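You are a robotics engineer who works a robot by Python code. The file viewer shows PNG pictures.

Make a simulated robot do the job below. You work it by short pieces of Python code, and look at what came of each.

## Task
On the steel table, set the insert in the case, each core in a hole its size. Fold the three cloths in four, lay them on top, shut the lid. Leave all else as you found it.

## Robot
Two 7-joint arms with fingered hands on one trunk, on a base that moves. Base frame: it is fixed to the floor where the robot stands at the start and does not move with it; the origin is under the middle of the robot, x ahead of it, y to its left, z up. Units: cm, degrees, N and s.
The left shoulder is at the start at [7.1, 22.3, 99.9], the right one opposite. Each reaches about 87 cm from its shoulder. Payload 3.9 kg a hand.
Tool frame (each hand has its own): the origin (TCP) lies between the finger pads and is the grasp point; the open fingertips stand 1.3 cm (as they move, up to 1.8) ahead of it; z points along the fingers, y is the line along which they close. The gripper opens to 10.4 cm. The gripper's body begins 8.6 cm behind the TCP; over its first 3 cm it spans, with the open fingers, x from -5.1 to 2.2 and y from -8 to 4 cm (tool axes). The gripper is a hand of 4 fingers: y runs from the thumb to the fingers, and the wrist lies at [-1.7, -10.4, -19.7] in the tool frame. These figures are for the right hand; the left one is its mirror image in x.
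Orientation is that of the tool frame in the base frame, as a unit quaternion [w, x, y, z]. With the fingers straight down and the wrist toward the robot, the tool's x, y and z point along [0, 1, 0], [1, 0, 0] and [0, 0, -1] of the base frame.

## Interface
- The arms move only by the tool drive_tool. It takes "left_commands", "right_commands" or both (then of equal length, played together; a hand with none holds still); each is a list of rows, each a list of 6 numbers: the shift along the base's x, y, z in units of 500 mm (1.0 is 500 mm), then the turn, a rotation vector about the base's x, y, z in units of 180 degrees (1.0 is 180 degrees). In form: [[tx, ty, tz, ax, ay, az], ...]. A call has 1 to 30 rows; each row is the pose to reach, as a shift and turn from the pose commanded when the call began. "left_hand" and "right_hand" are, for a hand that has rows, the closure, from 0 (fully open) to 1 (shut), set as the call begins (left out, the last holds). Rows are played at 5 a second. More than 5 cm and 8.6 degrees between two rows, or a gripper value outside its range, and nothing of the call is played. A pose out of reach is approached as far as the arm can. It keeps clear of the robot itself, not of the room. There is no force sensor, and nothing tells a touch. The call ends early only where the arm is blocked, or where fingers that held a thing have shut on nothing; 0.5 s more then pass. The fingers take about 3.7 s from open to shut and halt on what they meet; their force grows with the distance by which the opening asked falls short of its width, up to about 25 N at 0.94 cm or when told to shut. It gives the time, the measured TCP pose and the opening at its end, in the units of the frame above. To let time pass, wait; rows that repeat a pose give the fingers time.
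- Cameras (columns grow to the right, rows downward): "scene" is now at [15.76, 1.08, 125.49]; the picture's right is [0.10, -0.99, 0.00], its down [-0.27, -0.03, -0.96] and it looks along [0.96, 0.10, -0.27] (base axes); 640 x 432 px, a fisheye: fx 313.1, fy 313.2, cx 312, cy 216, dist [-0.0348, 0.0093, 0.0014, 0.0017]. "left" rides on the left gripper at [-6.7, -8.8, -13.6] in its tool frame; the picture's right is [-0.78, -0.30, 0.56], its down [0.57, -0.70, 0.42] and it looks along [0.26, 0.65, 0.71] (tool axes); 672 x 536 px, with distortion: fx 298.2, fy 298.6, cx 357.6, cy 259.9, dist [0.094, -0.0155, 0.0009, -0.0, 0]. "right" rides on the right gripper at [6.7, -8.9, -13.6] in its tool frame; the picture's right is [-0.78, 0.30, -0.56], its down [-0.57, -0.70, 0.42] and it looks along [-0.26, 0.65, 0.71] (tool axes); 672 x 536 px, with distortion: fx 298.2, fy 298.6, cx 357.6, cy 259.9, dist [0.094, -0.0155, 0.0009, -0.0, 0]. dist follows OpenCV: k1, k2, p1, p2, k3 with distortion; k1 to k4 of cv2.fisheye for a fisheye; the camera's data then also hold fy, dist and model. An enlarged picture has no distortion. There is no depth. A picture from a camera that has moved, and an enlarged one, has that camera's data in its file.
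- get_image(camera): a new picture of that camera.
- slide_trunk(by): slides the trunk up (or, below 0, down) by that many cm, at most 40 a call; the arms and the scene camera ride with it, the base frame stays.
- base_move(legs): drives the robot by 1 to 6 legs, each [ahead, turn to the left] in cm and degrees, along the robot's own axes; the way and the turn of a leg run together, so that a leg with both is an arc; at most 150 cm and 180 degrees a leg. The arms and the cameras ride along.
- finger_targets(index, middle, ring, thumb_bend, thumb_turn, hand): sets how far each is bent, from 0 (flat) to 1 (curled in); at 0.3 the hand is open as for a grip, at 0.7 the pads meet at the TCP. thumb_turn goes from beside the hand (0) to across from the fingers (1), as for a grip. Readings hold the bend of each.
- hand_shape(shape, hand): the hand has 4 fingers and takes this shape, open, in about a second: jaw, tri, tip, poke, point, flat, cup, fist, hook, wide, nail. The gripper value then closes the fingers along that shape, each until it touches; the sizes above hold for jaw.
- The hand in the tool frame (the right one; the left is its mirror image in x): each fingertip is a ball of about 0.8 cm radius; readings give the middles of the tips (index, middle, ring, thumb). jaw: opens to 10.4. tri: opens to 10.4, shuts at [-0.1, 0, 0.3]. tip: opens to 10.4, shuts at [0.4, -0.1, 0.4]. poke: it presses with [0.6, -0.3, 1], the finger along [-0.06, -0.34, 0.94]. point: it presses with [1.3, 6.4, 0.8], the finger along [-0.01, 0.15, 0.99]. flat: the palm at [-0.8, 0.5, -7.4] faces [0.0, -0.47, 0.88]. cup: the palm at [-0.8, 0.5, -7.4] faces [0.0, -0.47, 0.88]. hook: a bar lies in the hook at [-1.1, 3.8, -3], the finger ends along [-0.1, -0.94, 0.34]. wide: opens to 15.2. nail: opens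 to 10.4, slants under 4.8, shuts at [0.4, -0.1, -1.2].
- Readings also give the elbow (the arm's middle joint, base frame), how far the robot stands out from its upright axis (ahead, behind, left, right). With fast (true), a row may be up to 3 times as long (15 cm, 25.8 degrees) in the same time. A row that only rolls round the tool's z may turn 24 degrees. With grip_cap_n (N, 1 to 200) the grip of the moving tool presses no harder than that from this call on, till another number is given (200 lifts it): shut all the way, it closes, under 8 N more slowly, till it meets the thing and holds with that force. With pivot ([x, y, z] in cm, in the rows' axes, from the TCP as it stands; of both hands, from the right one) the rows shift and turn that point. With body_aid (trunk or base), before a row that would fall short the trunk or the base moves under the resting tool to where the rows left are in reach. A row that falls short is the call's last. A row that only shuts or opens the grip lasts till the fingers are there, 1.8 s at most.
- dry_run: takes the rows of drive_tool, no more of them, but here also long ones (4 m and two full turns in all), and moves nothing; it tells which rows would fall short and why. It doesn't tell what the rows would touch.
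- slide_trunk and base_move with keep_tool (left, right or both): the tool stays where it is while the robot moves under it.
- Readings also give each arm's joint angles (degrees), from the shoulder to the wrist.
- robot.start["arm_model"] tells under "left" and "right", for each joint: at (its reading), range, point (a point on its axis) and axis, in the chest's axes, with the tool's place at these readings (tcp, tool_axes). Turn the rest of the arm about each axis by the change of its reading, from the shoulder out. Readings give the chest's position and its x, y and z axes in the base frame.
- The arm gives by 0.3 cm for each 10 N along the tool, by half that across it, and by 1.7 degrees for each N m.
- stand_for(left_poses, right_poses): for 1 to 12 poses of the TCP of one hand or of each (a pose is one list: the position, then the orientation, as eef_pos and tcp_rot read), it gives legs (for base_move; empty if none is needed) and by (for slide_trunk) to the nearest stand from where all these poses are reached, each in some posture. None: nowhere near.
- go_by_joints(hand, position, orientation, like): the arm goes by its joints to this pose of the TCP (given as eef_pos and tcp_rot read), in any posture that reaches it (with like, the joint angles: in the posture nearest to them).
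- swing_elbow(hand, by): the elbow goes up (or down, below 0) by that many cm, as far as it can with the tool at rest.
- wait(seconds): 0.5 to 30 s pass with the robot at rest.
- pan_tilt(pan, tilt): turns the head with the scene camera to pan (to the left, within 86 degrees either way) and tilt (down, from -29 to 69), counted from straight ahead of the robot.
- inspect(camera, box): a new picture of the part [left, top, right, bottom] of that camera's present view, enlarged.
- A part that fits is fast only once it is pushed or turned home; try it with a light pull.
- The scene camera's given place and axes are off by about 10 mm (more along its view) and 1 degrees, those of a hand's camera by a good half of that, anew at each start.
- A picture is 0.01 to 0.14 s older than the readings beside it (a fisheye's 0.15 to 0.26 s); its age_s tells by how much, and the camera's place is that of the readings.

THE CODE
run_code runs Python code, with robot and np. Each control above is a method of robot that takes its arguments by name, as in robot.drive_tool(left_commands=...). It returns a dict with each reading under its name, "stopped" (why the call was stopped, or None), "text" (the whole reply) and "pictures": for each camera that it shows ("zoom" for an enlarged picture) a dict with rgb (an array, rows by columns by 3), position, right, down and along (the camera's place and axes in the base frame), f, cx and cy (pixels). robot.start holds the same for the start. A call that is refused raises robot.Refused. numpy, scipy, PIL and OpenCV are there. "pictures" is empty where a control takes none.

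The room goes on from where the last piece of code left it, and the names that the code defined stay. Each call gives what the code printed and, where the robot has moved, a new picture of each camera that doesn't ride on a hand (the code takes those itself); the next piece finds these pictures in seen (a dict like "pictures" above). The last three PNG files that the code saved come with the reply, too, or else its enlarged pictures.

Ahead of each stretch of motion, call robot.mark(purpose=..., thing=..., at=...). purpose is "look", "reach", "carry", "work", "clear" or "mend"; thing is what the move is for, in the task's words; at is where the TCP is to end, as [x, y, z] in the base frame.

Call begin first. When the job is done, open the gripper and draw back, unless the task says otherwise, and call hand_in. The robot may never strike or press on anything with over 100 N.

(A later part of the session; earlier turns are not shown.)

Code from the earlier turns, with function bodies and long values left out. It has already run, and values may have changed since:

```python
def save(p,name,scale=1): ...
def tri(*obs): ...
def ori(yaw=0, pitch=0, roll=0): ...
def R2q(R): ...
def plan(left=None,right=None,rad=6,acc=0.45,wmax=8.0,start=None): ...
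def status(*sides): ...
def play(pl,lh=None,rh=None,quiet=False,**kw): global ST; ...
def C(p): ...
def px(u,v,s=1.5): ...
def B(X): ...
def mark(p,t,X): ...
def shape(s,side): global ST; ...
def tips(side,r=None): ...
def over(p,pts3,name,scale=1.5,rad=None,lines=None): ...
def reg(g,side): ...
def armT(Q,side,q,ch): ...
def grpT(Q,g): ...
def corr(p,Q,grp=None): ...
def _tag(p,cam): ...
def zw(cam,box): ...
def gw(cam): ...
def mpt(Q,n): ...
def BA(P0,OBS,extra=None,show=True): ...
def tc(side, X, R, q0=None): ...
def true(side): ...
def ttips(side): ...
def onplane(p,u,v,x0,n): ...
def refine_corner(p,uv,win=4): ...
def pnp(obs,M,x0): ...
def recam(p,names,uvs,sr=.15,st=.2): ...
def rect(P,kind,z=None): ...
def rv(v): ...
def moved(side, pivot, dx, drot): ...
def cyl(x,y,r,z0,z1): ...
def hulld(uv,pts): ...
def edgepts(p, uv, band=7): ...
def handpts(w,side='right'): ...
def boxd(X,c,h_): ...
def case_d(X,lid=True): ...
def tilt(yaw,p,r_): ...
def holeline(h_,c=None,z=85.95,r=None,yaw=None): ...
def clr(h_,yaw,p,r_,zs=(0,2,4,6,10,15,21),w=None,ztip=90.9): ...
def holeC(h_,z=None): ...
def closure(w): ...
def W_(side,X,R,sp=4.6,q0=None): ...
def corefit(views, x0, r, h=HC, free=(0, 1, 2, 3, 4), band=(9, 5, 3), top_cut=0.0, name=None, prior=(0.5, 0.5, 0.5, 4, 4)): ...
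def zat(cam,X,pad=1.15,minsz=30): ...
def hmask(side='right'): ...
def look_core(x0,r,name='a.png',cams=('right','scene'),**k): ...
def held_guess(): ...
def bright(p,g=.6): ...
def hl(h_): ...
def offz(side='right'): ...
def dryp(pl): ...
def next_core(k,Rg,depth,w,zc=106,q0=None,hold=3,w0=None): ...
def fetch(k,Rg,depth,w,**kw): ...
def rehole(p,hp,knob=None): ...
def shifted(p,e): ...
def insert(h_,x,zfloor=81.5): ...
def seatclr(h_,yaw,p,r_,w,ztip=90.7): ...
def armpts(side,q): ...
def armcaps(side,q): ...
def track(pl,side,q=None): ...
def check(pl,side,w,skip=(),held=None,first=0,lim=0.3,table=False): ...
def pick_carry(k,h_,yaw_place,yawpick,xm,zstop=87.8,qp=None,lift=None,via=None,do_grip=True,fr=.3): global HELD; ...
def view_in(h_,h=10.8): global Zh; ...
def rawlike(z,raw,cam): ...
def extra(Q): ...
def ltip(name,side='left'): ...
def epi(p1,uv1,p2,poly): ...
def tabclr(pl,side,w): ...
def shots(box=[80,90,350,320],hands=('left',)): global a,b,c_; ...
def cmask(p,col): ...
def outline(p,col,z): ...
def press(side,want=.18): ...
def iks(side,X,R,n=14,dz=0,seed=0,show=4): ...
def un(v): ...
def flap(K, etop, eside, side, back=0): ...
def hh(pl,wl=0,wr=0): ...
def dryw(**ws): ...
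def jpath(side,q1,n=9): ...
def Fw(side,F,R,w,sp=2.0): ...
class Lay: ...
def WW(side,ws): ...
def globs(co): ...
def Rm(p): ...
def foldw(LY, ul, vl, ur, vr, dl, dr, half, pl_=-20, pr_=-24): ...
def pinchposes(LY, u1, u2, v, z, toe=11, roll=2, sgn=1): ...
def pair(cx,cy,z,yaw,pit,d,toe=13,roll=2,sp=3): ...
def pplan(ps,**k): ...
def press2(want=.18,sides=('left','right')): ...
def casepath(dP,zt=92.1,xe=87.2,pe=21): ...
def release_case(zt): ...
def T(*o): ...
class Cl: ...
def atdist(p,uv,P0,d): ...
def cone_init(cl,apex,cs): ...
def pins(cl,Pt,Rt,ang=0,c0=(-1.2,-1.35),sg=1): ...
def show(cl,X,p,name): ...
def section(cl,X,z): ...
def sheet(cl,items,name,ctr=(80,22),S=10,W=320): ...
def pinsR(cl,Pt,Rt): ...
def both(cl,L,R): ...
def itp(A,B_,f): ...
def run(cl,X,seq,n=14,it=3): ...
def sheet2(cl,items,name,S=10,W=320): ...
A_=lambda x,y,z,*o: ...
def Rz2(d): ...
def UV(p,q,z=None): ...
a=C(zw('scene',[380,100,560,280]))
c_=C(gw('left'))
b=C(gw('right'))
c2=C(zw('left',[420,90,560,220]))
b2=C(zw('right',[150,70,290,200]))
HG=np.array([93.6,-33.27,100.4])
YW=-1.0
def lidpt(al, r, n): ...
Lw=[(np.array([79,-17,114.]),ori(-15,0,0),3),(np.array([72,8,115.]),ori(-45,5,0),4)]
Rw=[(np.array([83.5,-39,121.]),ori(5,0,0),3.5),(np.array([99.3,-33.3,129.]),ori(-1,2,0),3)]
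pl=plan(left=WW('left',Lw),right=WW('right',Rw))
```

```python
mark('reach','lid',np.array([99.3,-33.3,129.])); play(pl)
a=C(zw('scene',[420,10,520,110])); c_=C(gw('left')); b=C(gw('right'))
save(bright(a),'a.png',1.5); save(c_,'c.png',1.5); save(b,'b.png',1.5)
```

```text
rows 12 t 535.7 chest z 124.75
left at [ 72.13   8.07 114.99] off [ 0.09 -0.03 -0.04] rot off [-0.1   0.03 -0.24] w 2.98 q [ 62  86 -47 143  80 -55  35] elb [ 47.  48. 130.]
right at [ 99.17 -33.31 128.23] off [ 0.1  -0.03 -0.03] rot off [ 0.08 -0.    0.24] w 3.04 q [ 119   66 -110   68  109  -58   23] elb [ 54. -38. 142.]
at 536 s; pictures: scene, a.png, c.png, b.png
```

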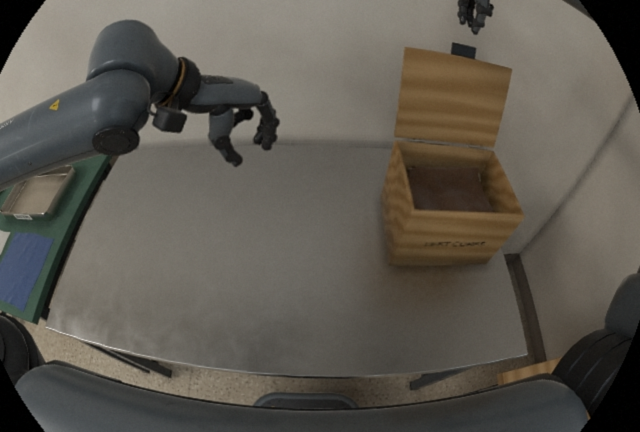

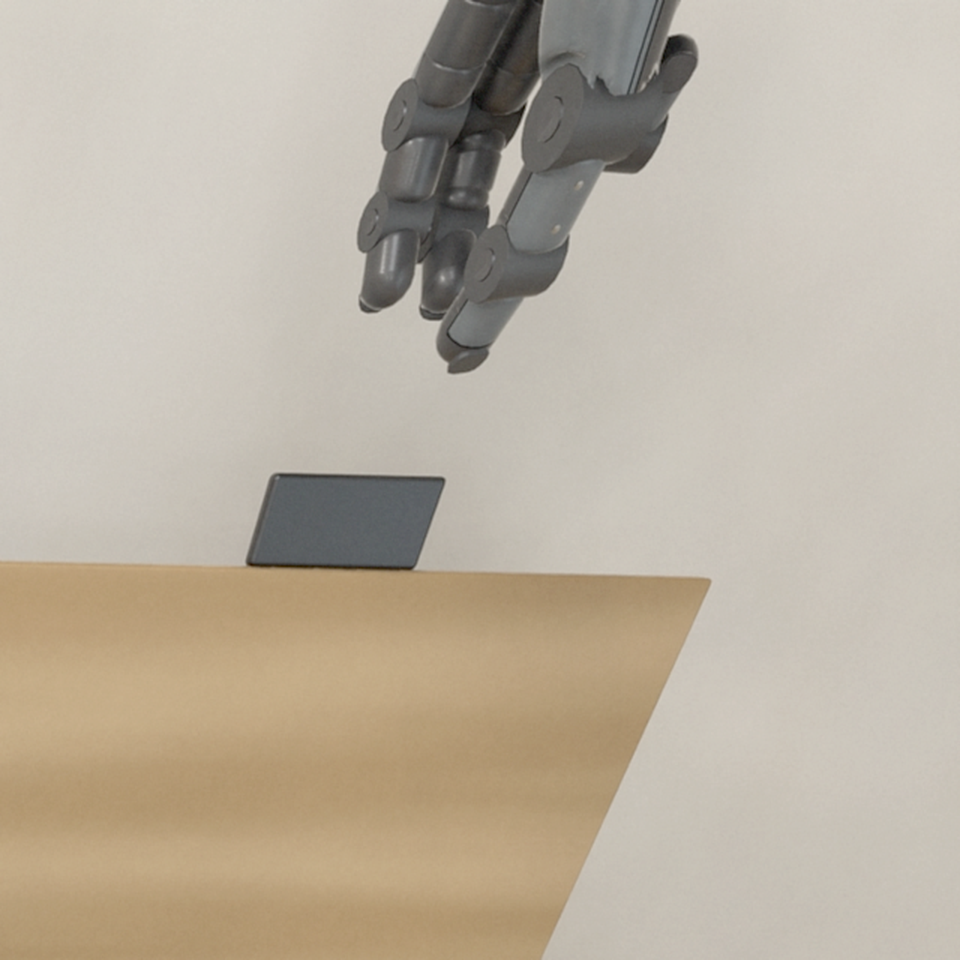

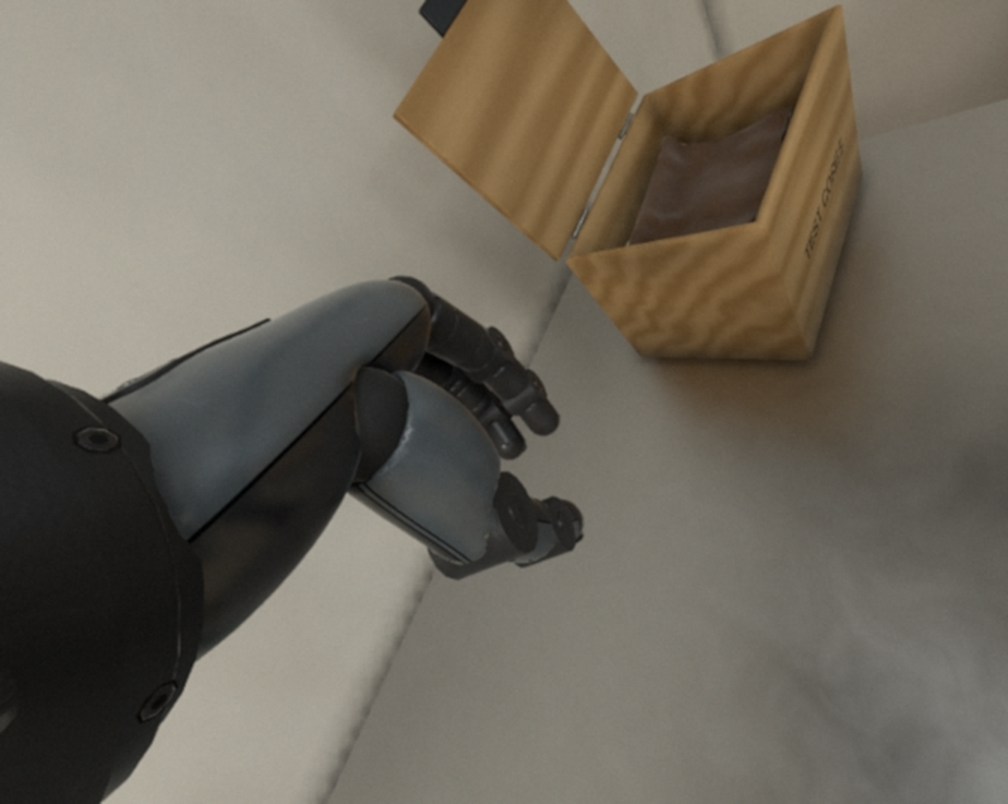

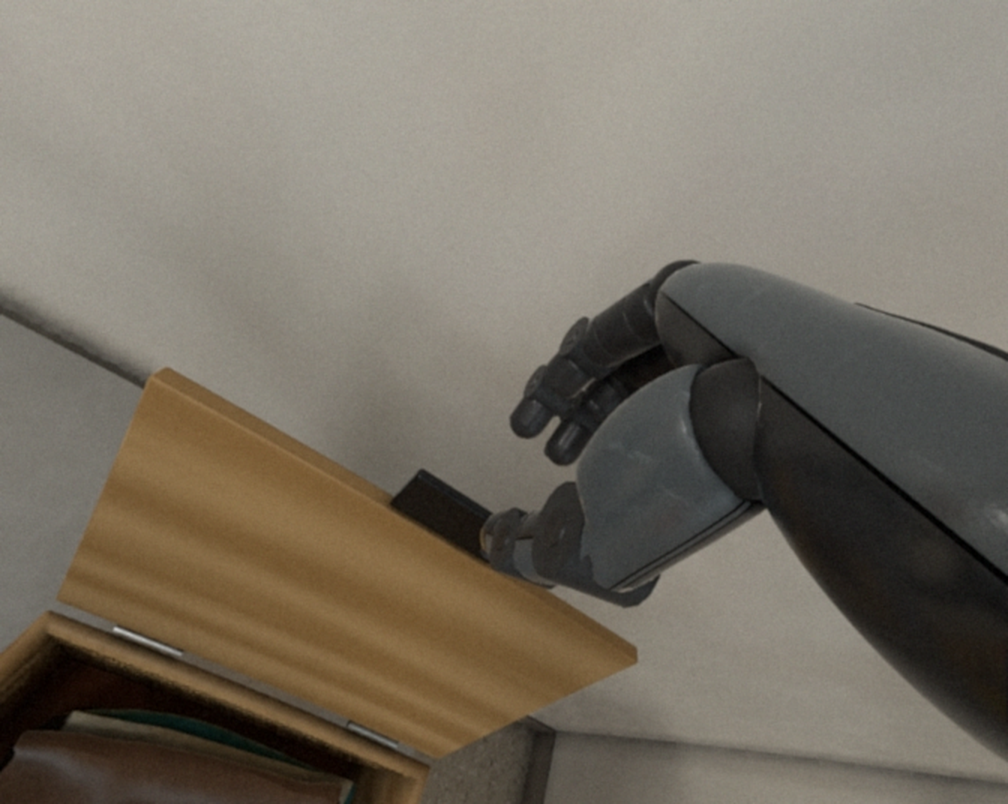

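```python
b2=C(zw('right',[240,290,360,410])); save(bright(b2),'b.png',1.5)
c2=C(zw('left',[245,0,345,100])); save(bright(c2),'c.png',1.5)
a2=C(zw('scene',[385,110,515,170])); save(bright(a2),'a.png',1.5)
print('tab top-left',tri((a,*px(274,475)),(b,*px(419,473)),(c_,*px(421,13))))
print('tab base-left',tri((a,*px(250,565)),(b,*px(390,503)),(c_,*px(443,37))))
print('lid top right',tri((a,*px(711,580)),(b,*px(636,662))))
print('lid top left inner',tri((b,*px(151,376)),(c_,*px(396,115))))
print('lid bottom left',tri((b,*px(57,598)),(c_,*px(557,259))))
print('hinge L',tri((b,*px(114,629)),(c_,*px(575,237))),tri((b,*px(182,654)),(c_,*px(586,210))))
print('hinge R',tri((b,*px(349,723)),(c_,*px(621,139))),tri((b,*px(400,747)),(c_,*px(632,114))))
print(ttips('right'))
```

```text
tab top-left (array([100.35, -30.41, 123.35]), [0.27, 0.22, 0.3])
tab base-left (array([ 99.6 , -30.37, 120.9 ]), [0.24, 0.24, 0.36])
lid top right (array([ 98.61, -46.61, 121.09]), [0.06, 0.06])
lid top left inner (array([ 99.52, -19.64, 120.6 ]), [0.18, 0.18])
lid bottom left (array([ 94.12, -19.54, 100.83]), [0.38, 0.38])
hinge L (array([ 93.62, -23.06, 100.29]), [0.22, 0.22]) (array([ 93.63, -27.09, 100.42]), [0.27, 0.27])
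hinge R (array([ 93.53, -39.16, 100.05]), [0.37, 0.37]) (array([ 93.44, -43.45, 100.15]), [0.44, 0.44])
[[101.72 -32.36 128.7 ]
 [101.68 -34.29 128.73]
 [ 98.54 -36.26 134.31]
 [ 96.94 -33.21 128.58]]
at 536 s; pictures: b.png, c.png, a.png
```

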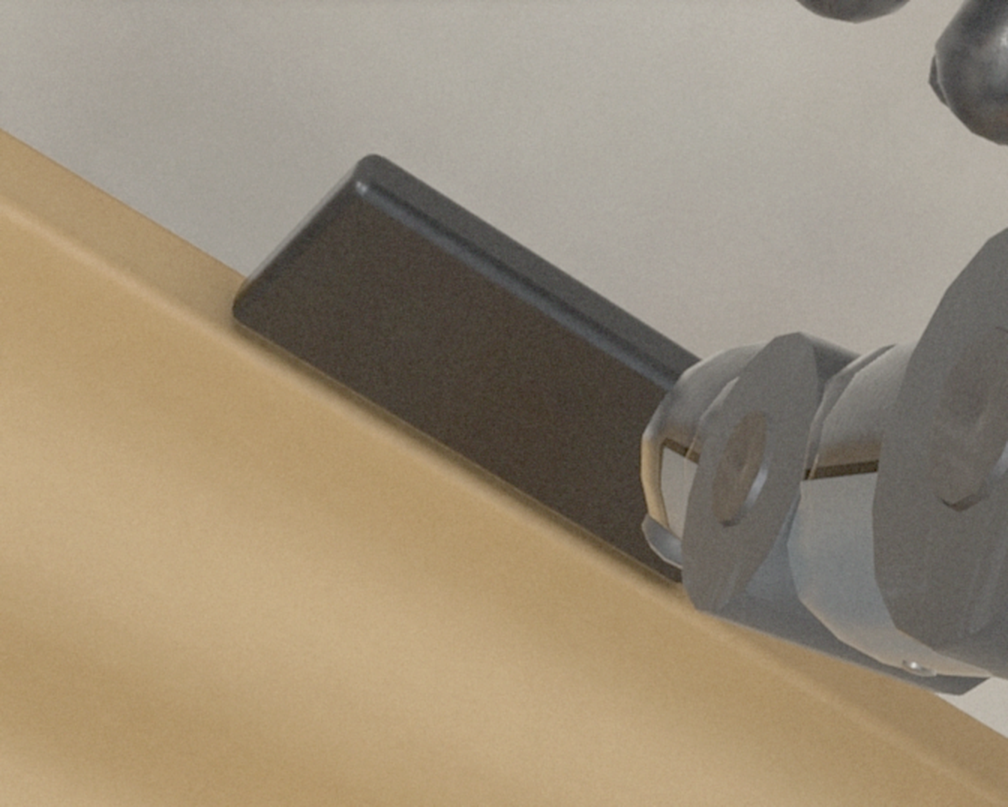

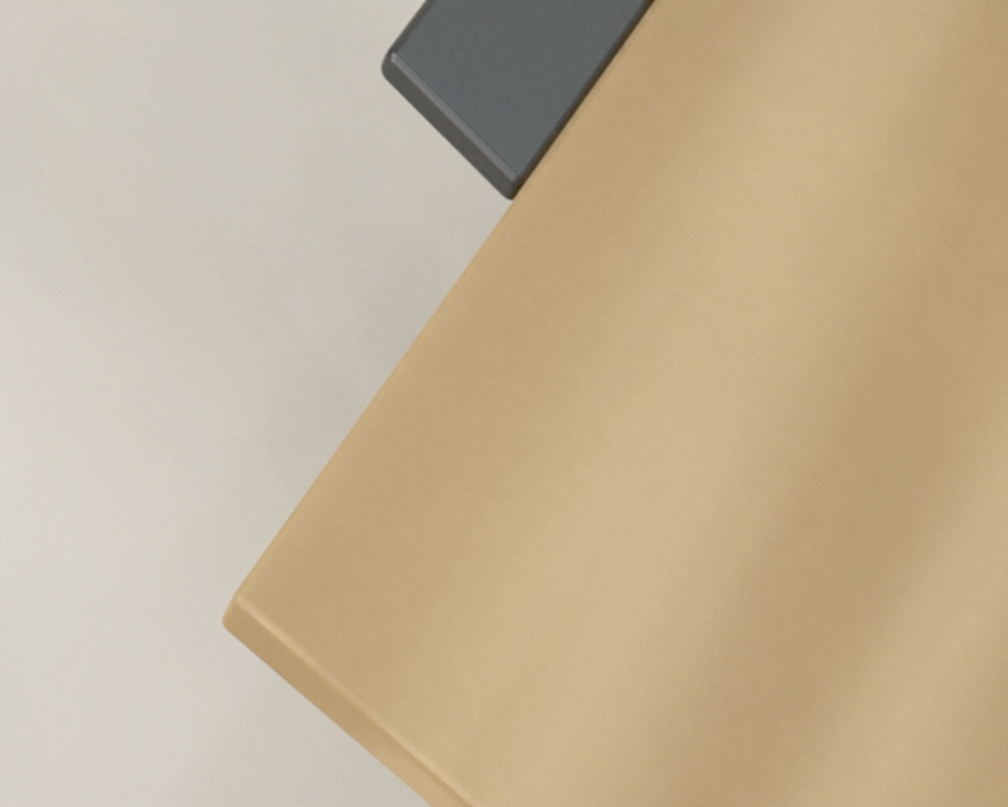

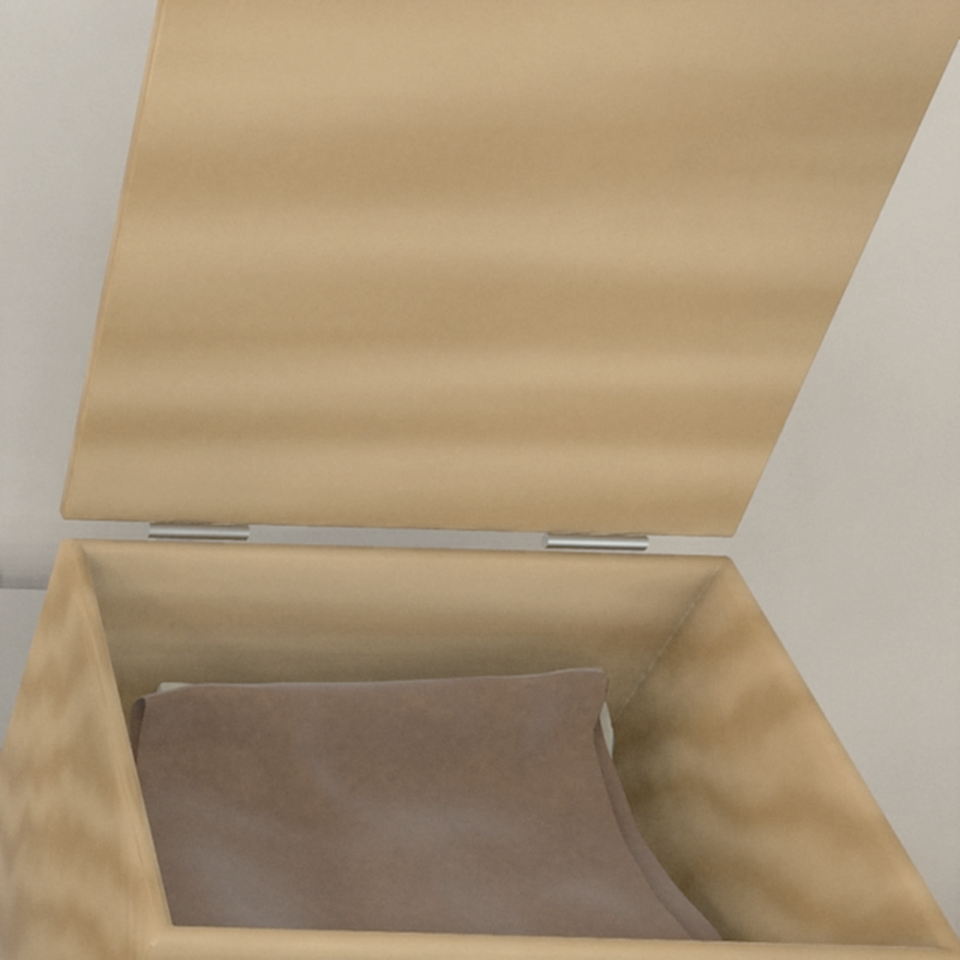

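```python
HG=np.array([93.55,-33.27,100.3])
def lidpose(al,pend=62,ro=0,dn=0):
    r=np.interp(al,[0,105],[22.15,22.5]); n=np.interp(al,[0,105],[0.45,0.6])+dn
    R_=ori(-1,np.interp(al,[0,60,105],[pend,26,0]),np.interp(al,[0,105],[ro,0]))
    return lidpt(al,r,n)-0.35*R_[:,2],R_
X0,R0=lidpose(105); print(X0)
pl=plan(right=WW('right',[(X0+np.array([.6,0,3.]),R0,1.8),(X0,R0,1.2)]),rad=1.5)
assert dryp(pl)
mark('reach','lid',X0); play(pl)
b2=C(zw('right',[260,230,420,390])); save(bright(b2),'b.png',1.5)
a=C(zw('scene',[430,20,500,90])); save(bright(a),'a.png',1.5); print(ttips('right'))
for ro in (0,12):
    p2=plan(right=WW('right',[(*lidpose(al,ro=ro),sp) for al,sp in ((100,1.),(92,1.6),(82,2),(72,2),(62,2),(52,2),(42,2),(32,2),(22,1.8),(14,1.5),(7,1.2),(0,.7))]),rad=1.5)
    print(ro,dryp(p2)); print(np.array(track(p2,'right')).round()[::3])
```

```text
[ 99.95 -33.38 122.23]
6 rows: every row is in reach
rows 6 t 537.5 chest z 124.64
right at [ 99.72 -33.41 121.39] off [ 0.06 -0.03 -0.08] rot off [ 0.01 -0.03  0.27] w 3.04 q [ 114   65 -113   71  108  -52   25] elb [ 54. -38. 141.]
[[102.34 -32.44 121.78]
 [102.3  -34.37 121.81]
 [ 99.36 -36.34 127.5 ]
 [ 97.56 -33.29 121.84]]
27 rows: every row is in reach
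0 True
[[ 110.   69. -104.   76.  100.  -55.   29.]
 [  88.   81.  -74.   94.   80.  -60.   39.]
 [  60.   93.  -47.  115.   67.  -57.   49.]
 [  25.  117.  -26.  131.   51.  -35.   74.]
 [  41.  130.  -60.  139.   -6.  -25.  123.]
 [  59.  129.  -94.  142.  -45.  -35.  144.]
 [  39.  122.  -89.  139.  -62.  -55.  155.]
 [  -3.  112.  -54.  132.  -67.  -69.  155.]
 [ -20.  100.  -38.  125.  -74.  -69.  153.]]
27 rows: every row is in reach
12 True
[[ 109.   69. -104.   75.  100.  -55.   29.]
 [  86.   81.  -71.   94.   80.  -61.   38.]
 [  58.   94.  -44.  114.   70.  -55.   48.]
 [  31.  118.  -33.  130.   54.  -28.   73.]
 [  55.  128.  -76.  135.  -15.  -16.  130.]
 [  78.  131. -110.  135.  -64.  -23.  163.]
 [  91.  129. -135.  132.  -85.  -38.  172.]
 [  90.  116. -147.  125.  -87.  -59.  172.]
 [ -40.   97.  -13.  119.  -89.  -59.  172.]]
at 538 s; pictures: scene, b.png, a.png
```

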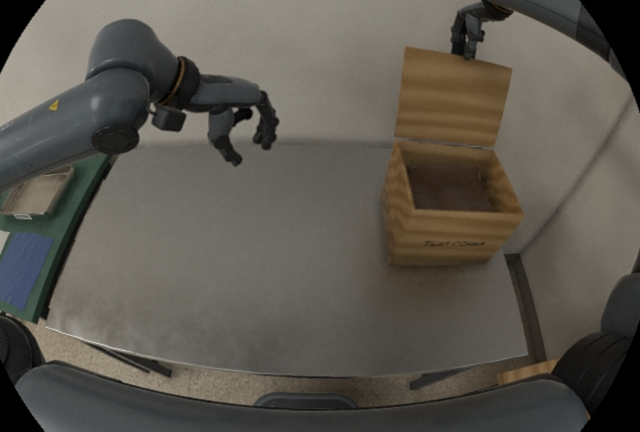

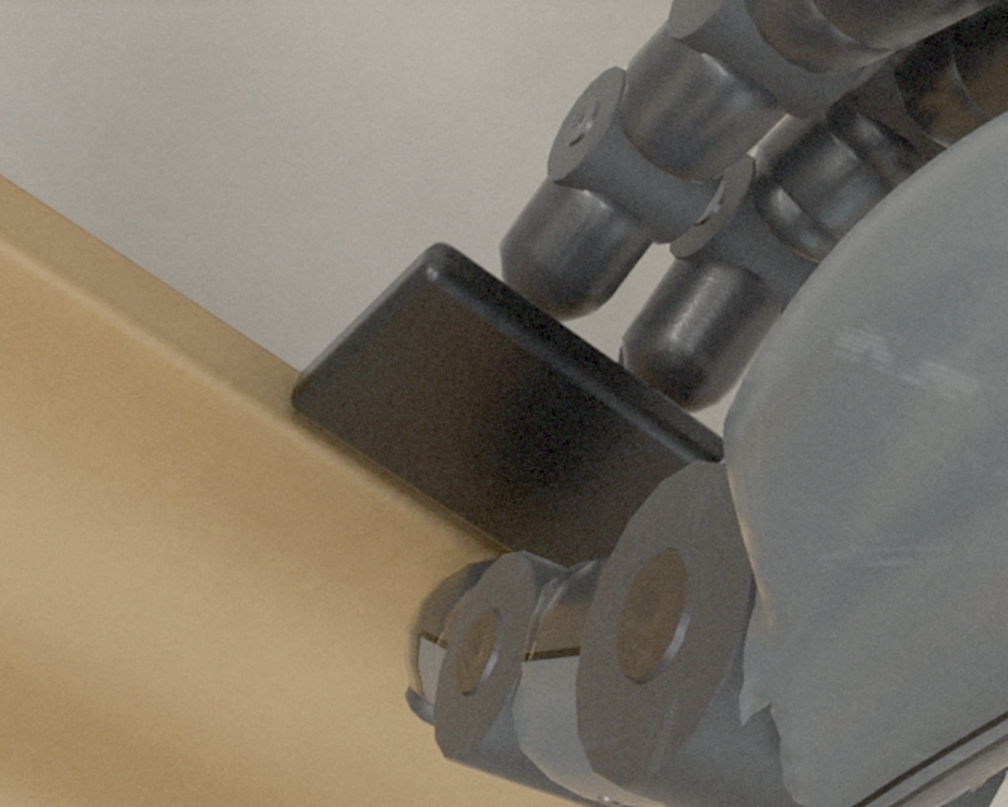

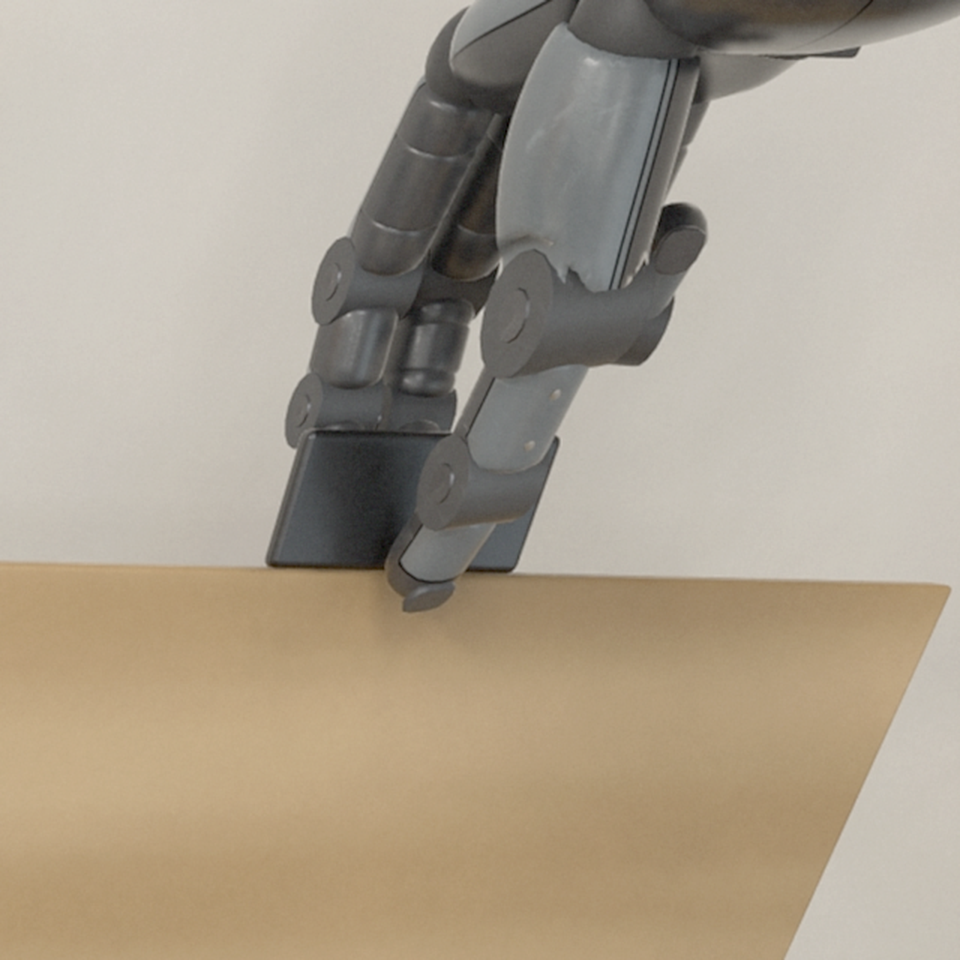

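```python
p2=plan(right=WW('right',[(*lidpose(al,ro=3),sp) for al,sp in ((100,.7),(92,1.5),(82,2),(72,2),(62,2),(52,2),(42,2),(32,2),(22,1.8),(14,1.5),(7,1.2),(0,.7))]),rad=1.5)
assert dryp(p2)
mark('work','lid',lidpose(0)[0]); play(p2,rh=closure(1.7))
print(ttips('right'))
b2=C(zw('right',[200,170,480,450])); save(bright(b2),'b.png',1.5)
a=C(zw('scene',[370,110,550,290])); save(bright(a),'a.png',1.5)
c2=C(zw('left',[360,0,640,260])); save(bright(c2),'c.png',1.5)
```

```text
28 rows: every row is in reach
rows 28 t 543.6 chest z 124.71
right at [ 70.8  -32.87 100.72] off [0.01 0.04 0.03] rot off [-0.09 -0.16  0.27] w 1.59 q [  73   97 -141  121  -75  -85  162] elb [ 40. -50. 130.]
[[ 72.2  -31.98 102.23]
 [ 72.29 -33.94 102.21]
 [ 66.23 -36.06 102.78]
 [ 70.55 -32.75  99.33]]
at 544 s; pictures: scene, b.png, a.png, c.png
```

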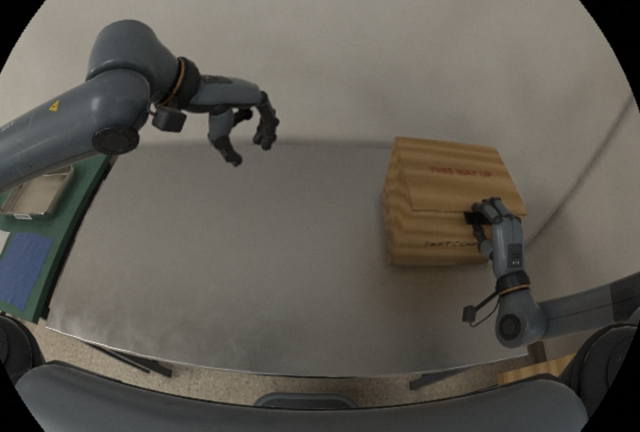

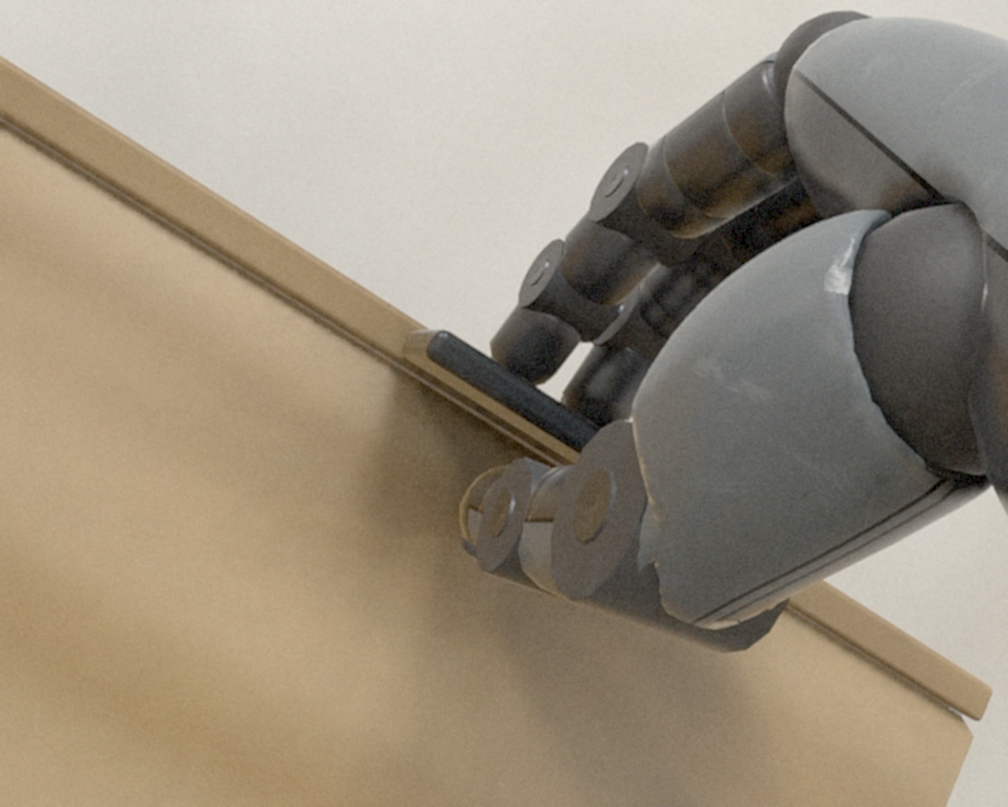

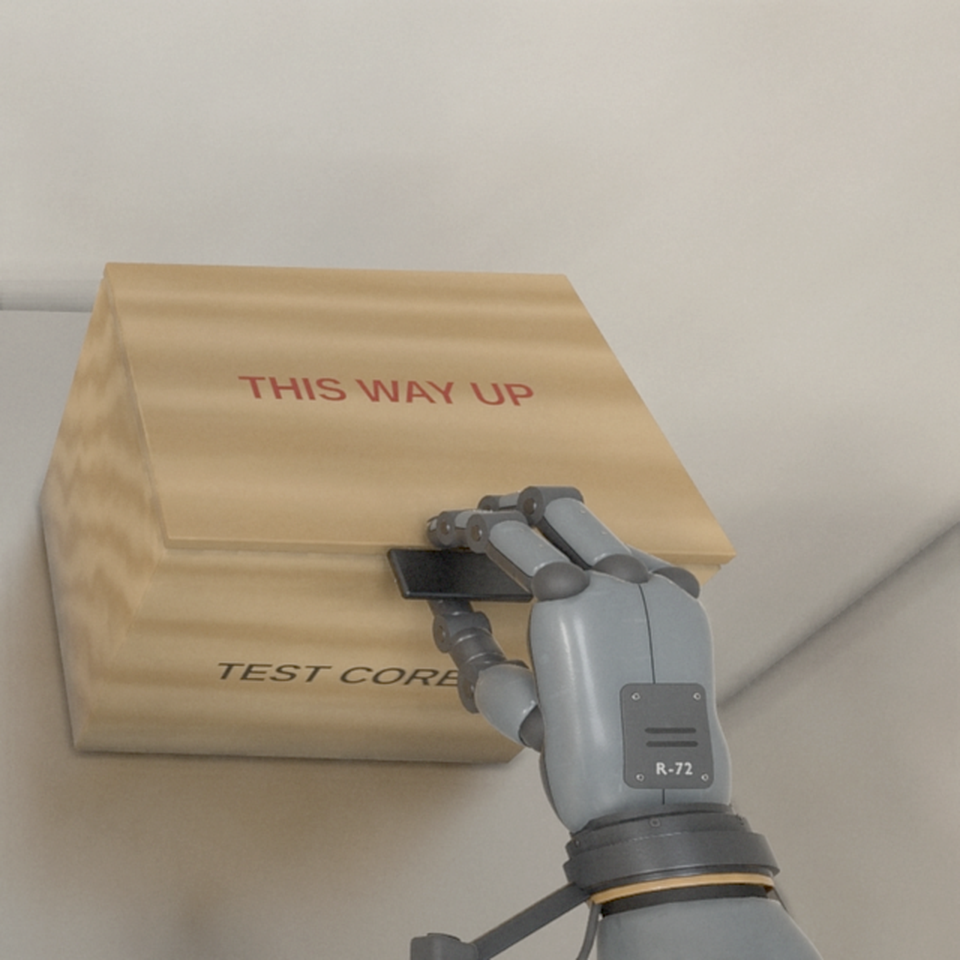

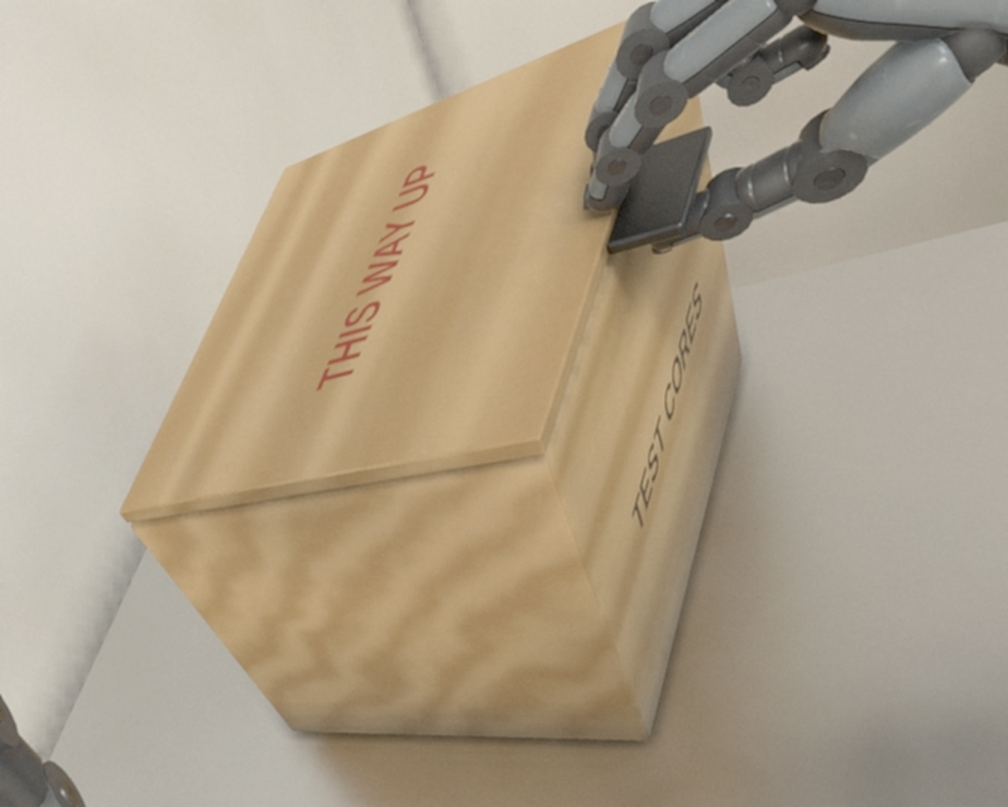

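```python
b2=C(zw('right',[0,20,250,260])); save(bright(b2),'b.png',1.5)
c2=C(zw('left',[385,90,535,200])); save(bright(c2),'c.png',1.5)
c3=C(zw('left',[500,20,590,110])); save(bright(c3),'a.png',1.5)
```

```text
at 544 s; pictures: b.png, c.png, a.png
```

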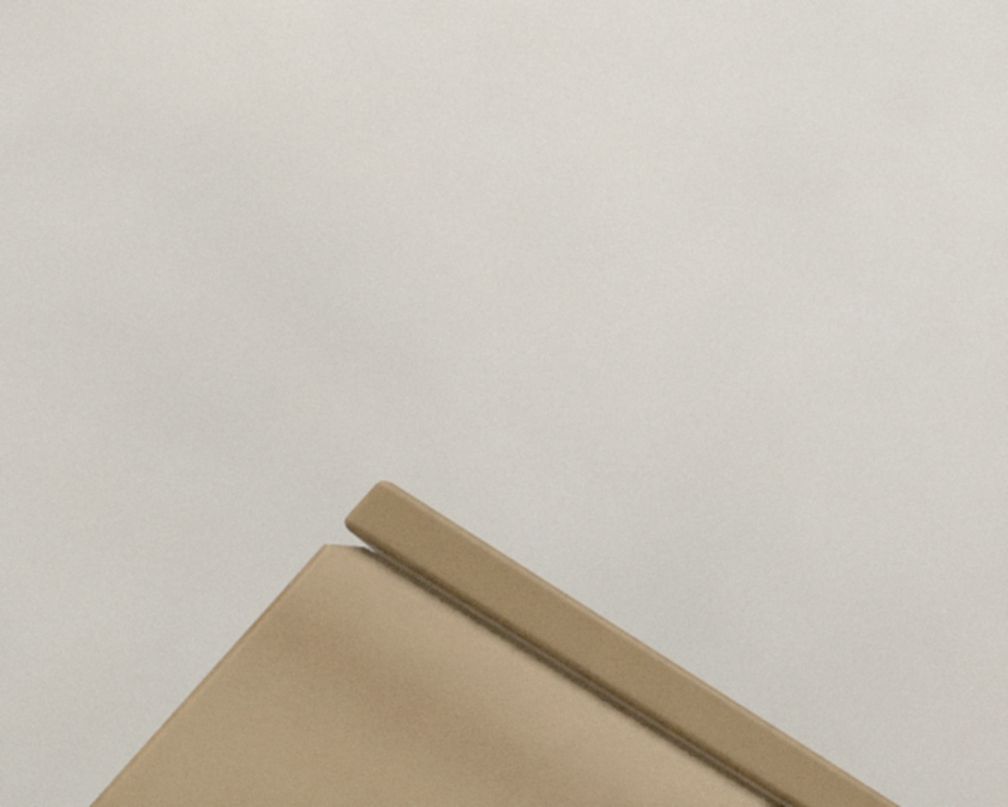

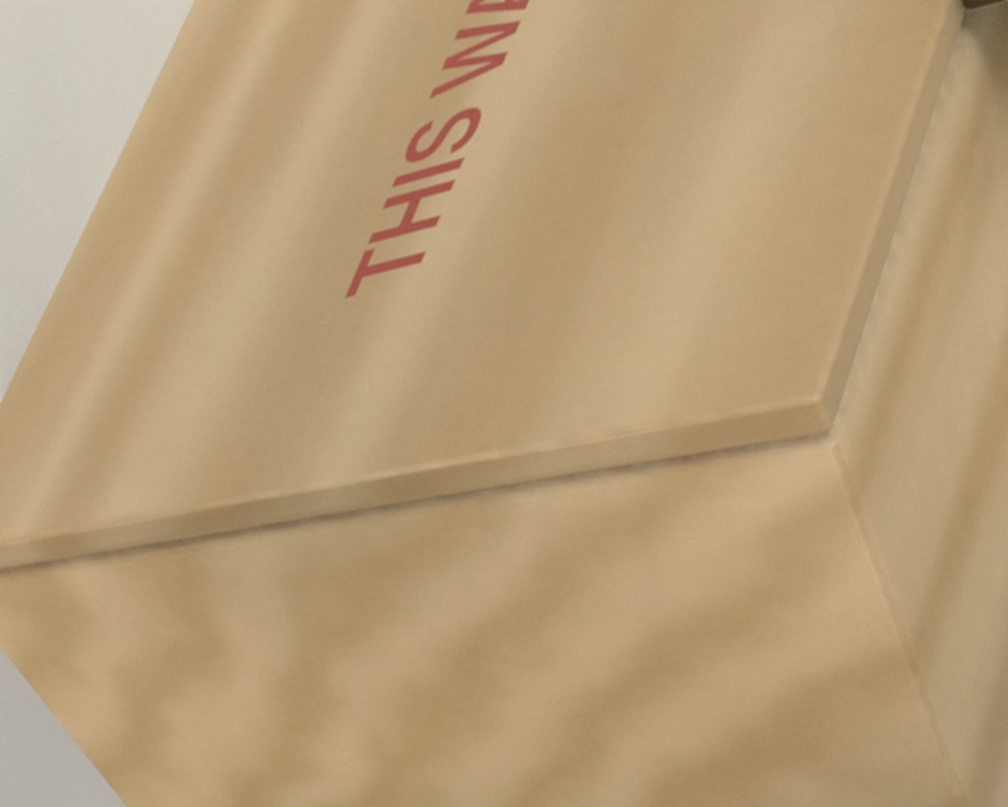

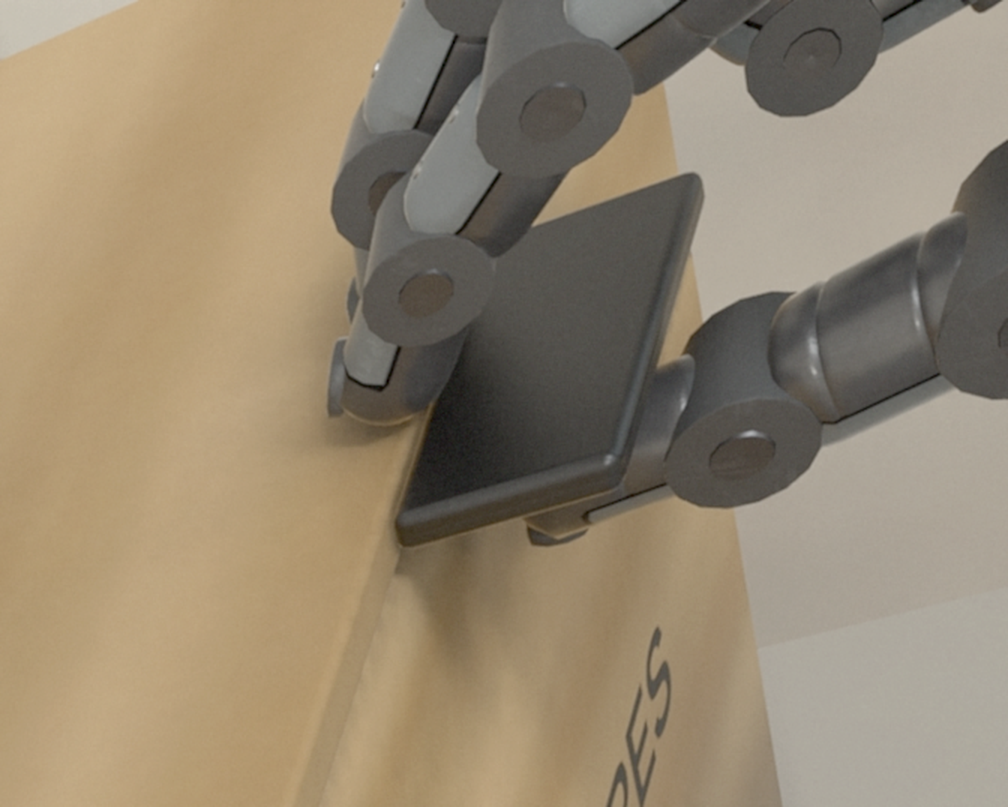

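```python
Xp,Rp=lidpose(0,ro=3,dn=-0.45)
pl=plan(right=WW('right',[(Xp,Rp,0.3)]))
mark('work','lid',Xp); play(pl); print(offz('right'),ttips('right'))
b2=C(zw('right',[0,20,250,260])); save(bright(b2),'b.png',1.5)
c2=C(zw('left',[385,90,535,200])); save(bright(c2),'c.png',1.5)
```

```text
rows 2 t 544.5 chest z 124.74
right at [ 70.74 -32.87 100.5 ] off [-0.03  0.05  0.28] rot off [-0.1  -0.55  0.14] w 1.91 q [  69   97 -137  121  -75  -85  161] elb [ 40. -50. 130.]
0.27600129173261223 [[ 72.22 -32.   102.18]
 [ 72.28 -33.85 102.23]
 [ 66.15 -36.05 102.54]
 [ 70.5  -32.75  99.11]]
at 544 s; pictures: scene, b.png, c.png
```

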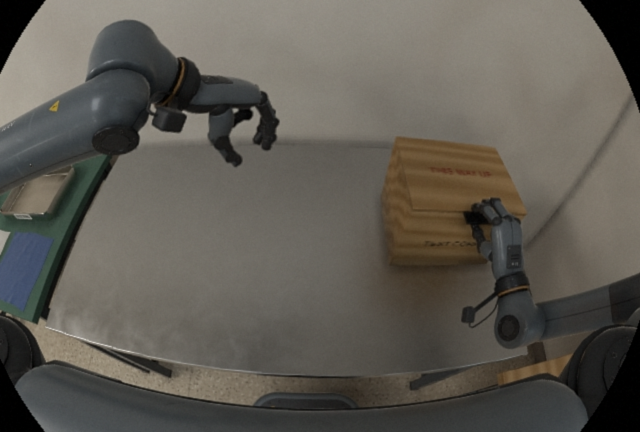

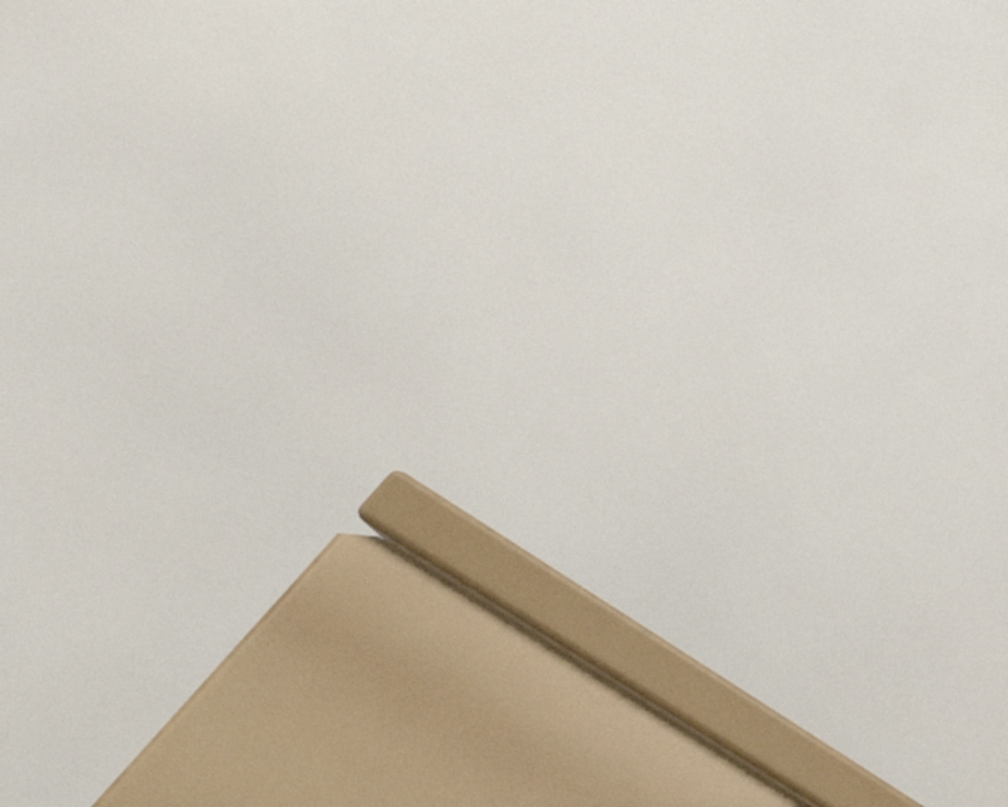

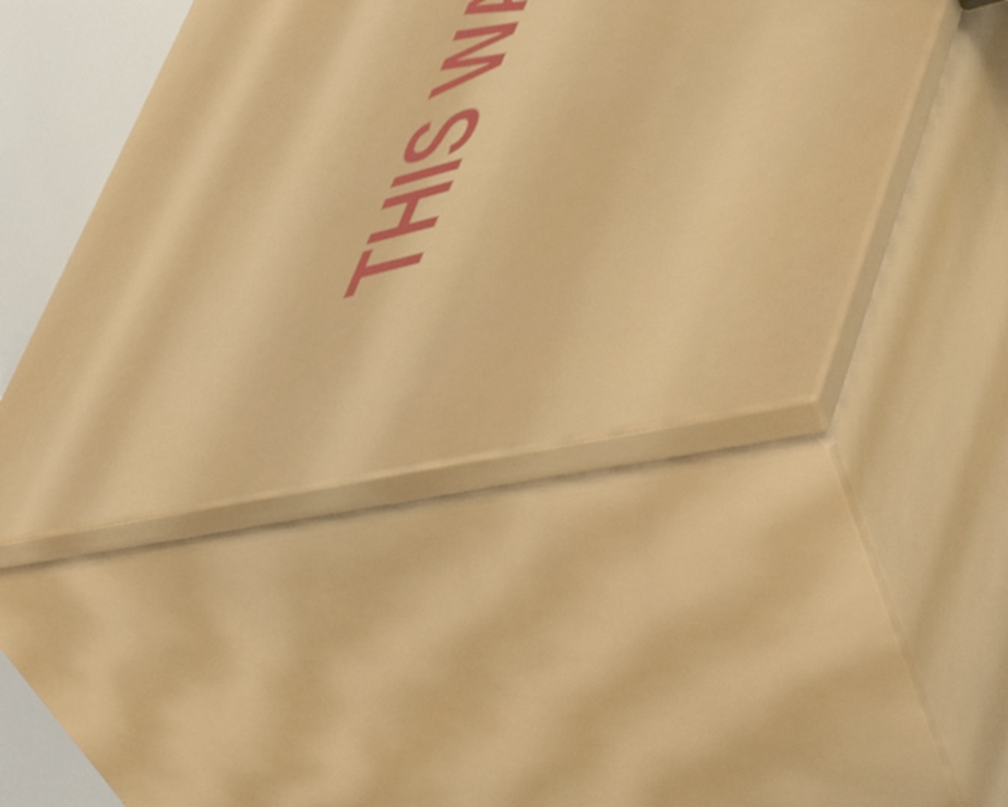

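```python
X0,R0=lidpose(0,ro=3)
Rw=[(X0+[-1.0,0,0.0],R0,0.6),(X0+[-6,-0.5,0],R0,1.8),(np.array([59,-40,102.5]),ori(-1,58,3),2.2)]
Lw=[(np.array([72,8.7,114.8]),ori(-45,5,0),1),(np.array([71.5,12,113.5]),ori(-42,5,0),2),(np.array([70,19,111.]),ori(-35,5,0),2.2)]
pl=plan(left=WW('left',Lw),right=WW('right',Rw),rad=2)
ok=dryp(pl); print(track(pl,'right')[-1],track(pl,'left')[-1])
if ok:
    mark('clear','lid',Rw[-1][0]); play(pl,lh=0,rh=0); robot.wait(seconds=1.0); status()
    a=C(zw('scene',[360,110,560,310])); save(a,'a.png',1.5)
    b2=C(gw('right')); save(b2,'b.png',1.5)
    c2=C(gw('left')); save(c2,'c.png',1.5)
```

```text
10 rows: left hand would fall short: row 8, 9, 10 (row 8: joint 4, 6 at its end (1 is at the shoulder); short by 0.9 cm and 1.0 degrees; another posture of the arm reaches the last pose; with body_aid the robot looks for a place from which the rows are in reach)
[  20.82  120.28 -102.82  127.75  -89.43  -86.63  172.  ] [  17.13   18.26    4.15  144.     44.   -115.      2.24]
at 544 s; pictures: scene
```

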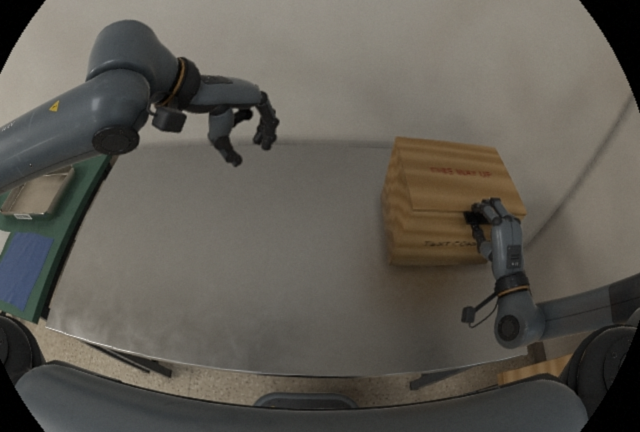

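```python
Lw=[(np.array([72,8,115.]),ori(-45,5,0),2)]*3
pl=plan(left=WW('left',Lw),right=WW('right',Rw),rad=2)
ok=dryp(pl)
if ok:
    mark('clear','lid',Rw[-1][0]); play(pl,lh=0,rh=0); robot.wait(seconds=1.0); status()
    a=C(zw('scene',[360,110,560,310])); save(a,'a.png',1.5)
    b2=C(gw('right')); save(b2,'b.png',1.5)
    c2=C(gw('left')); save(c2,'c.png',1.5)
```

```text
10 rows: right hand would fall short: row 9, 10 (row 9: joint 7 at its end (1 is at the shoulder); short by 0.9 cm and 1.0 degrees; another posture of the arm reaches the last pose; with body_aid the robot looks for a place from which the rows are in reach)
at 544 s; pictures: scene
```

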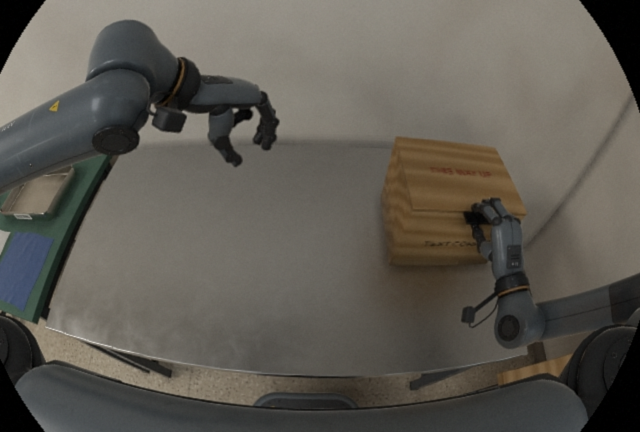

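```python
good=[]
for E,o in [([59,-34,100.5],(-1,55,-8)),([59,-31,100],(-1,50,-8)),([59,-36,101],(-8,50,-5)),([60,-33,100.5],(-1,60,-5))]:
    Rw=[(X0+[-1.0,0,0.0],R0,0.6),(X0+[-5.5,0,0],ori(-1,61,0),1.8),(np.array(E,float),ori(*o),2.2)]
    pl=plan(left=WW('left',Lw),right=WW('right',Rw),rad=2)
    ok=dryp(pl); print(E,o,ok,track(pl,'right')[-1].round())
    if ok: good.append((Rw,pl))
```

```text
9 rows: every row is in reach
[59, -34, 100.5] (-1, 55, -8) True [-12. 110. -71. 137. -78. -90. 149.]
9 rows: every row is in reach
[59, -31, 100] (-1, 50, -8) True [-17. 108. -64. 141. -75. -86. 141.]
9 rows: every row is in reach
[59, -36, 101] (-8, 50, -5) True [  2. 117. -85. 141. -72. -88. 152.]
9 rows: every row is in reach
[60, -33, 100.5] (-1, 60, -5) True [-18. 105. -62. 133. -82. -90. 150.]
at 544 s; pictures: scene
```

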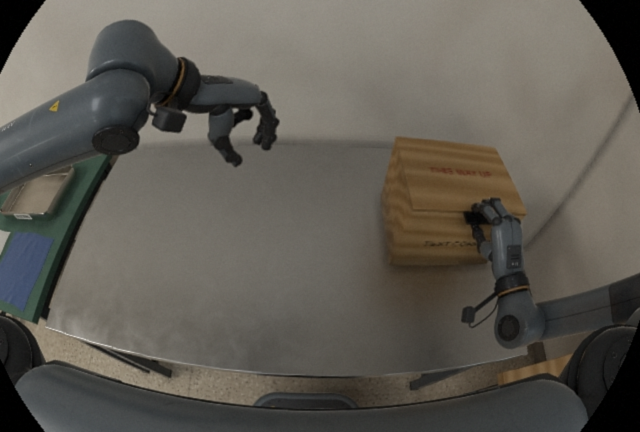

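```python
Rw,pl=good[0]
mark('clear','lid',Rw[-1][0]); play(pl,lh=0,rh=0); robot.wait(seconds=1.0); status()
a=C(zw('scene',[360,110,560,310])); save(a,'a.png',1.5)
b2=C(gw('right')); save(b2,'b.png',1.5)
c2=C(gw('left')); save(c2,'c.png',1.5)
```

```text
rows 9 t 546.7 chest z 124.66
left at [ 72.12   8.11 115.  ] off [ 0.06  0.01 -0.05] rot off [ 0.01  0.04 -0.08] w 9.71 q [ 64  86 -48 143  81 -55  36] elb [ 47.  48. 130.]
right at [ 58.75 -34.06 100.45] off [0.03 0.01 0.05] rot off [-0.23 -0.25  0.05] w 9.48 q [  43  110 -128  136  -82  -91  148] elb [ 33. -50. 132.]
left at [ 72.12   8.11 115.  ] off [ 0.06  0.01 -0.05] rot off [ 0.01  0.04 -0.08] w 9.71 q [ 64  86 -48 143  81 -55  36] elb [ 47.  48. 130.]
right at [ 58.75 -34.06 100.45] off [0.03 0.01 0.05] rot off [-0.23 -0.25  0.05] w 9.48 q [  43  110 -128  136  -82  -91  148] elb [ 33. -50. 132.]
at 549 s; pictures: scene, a.png, b.png, c.png
```

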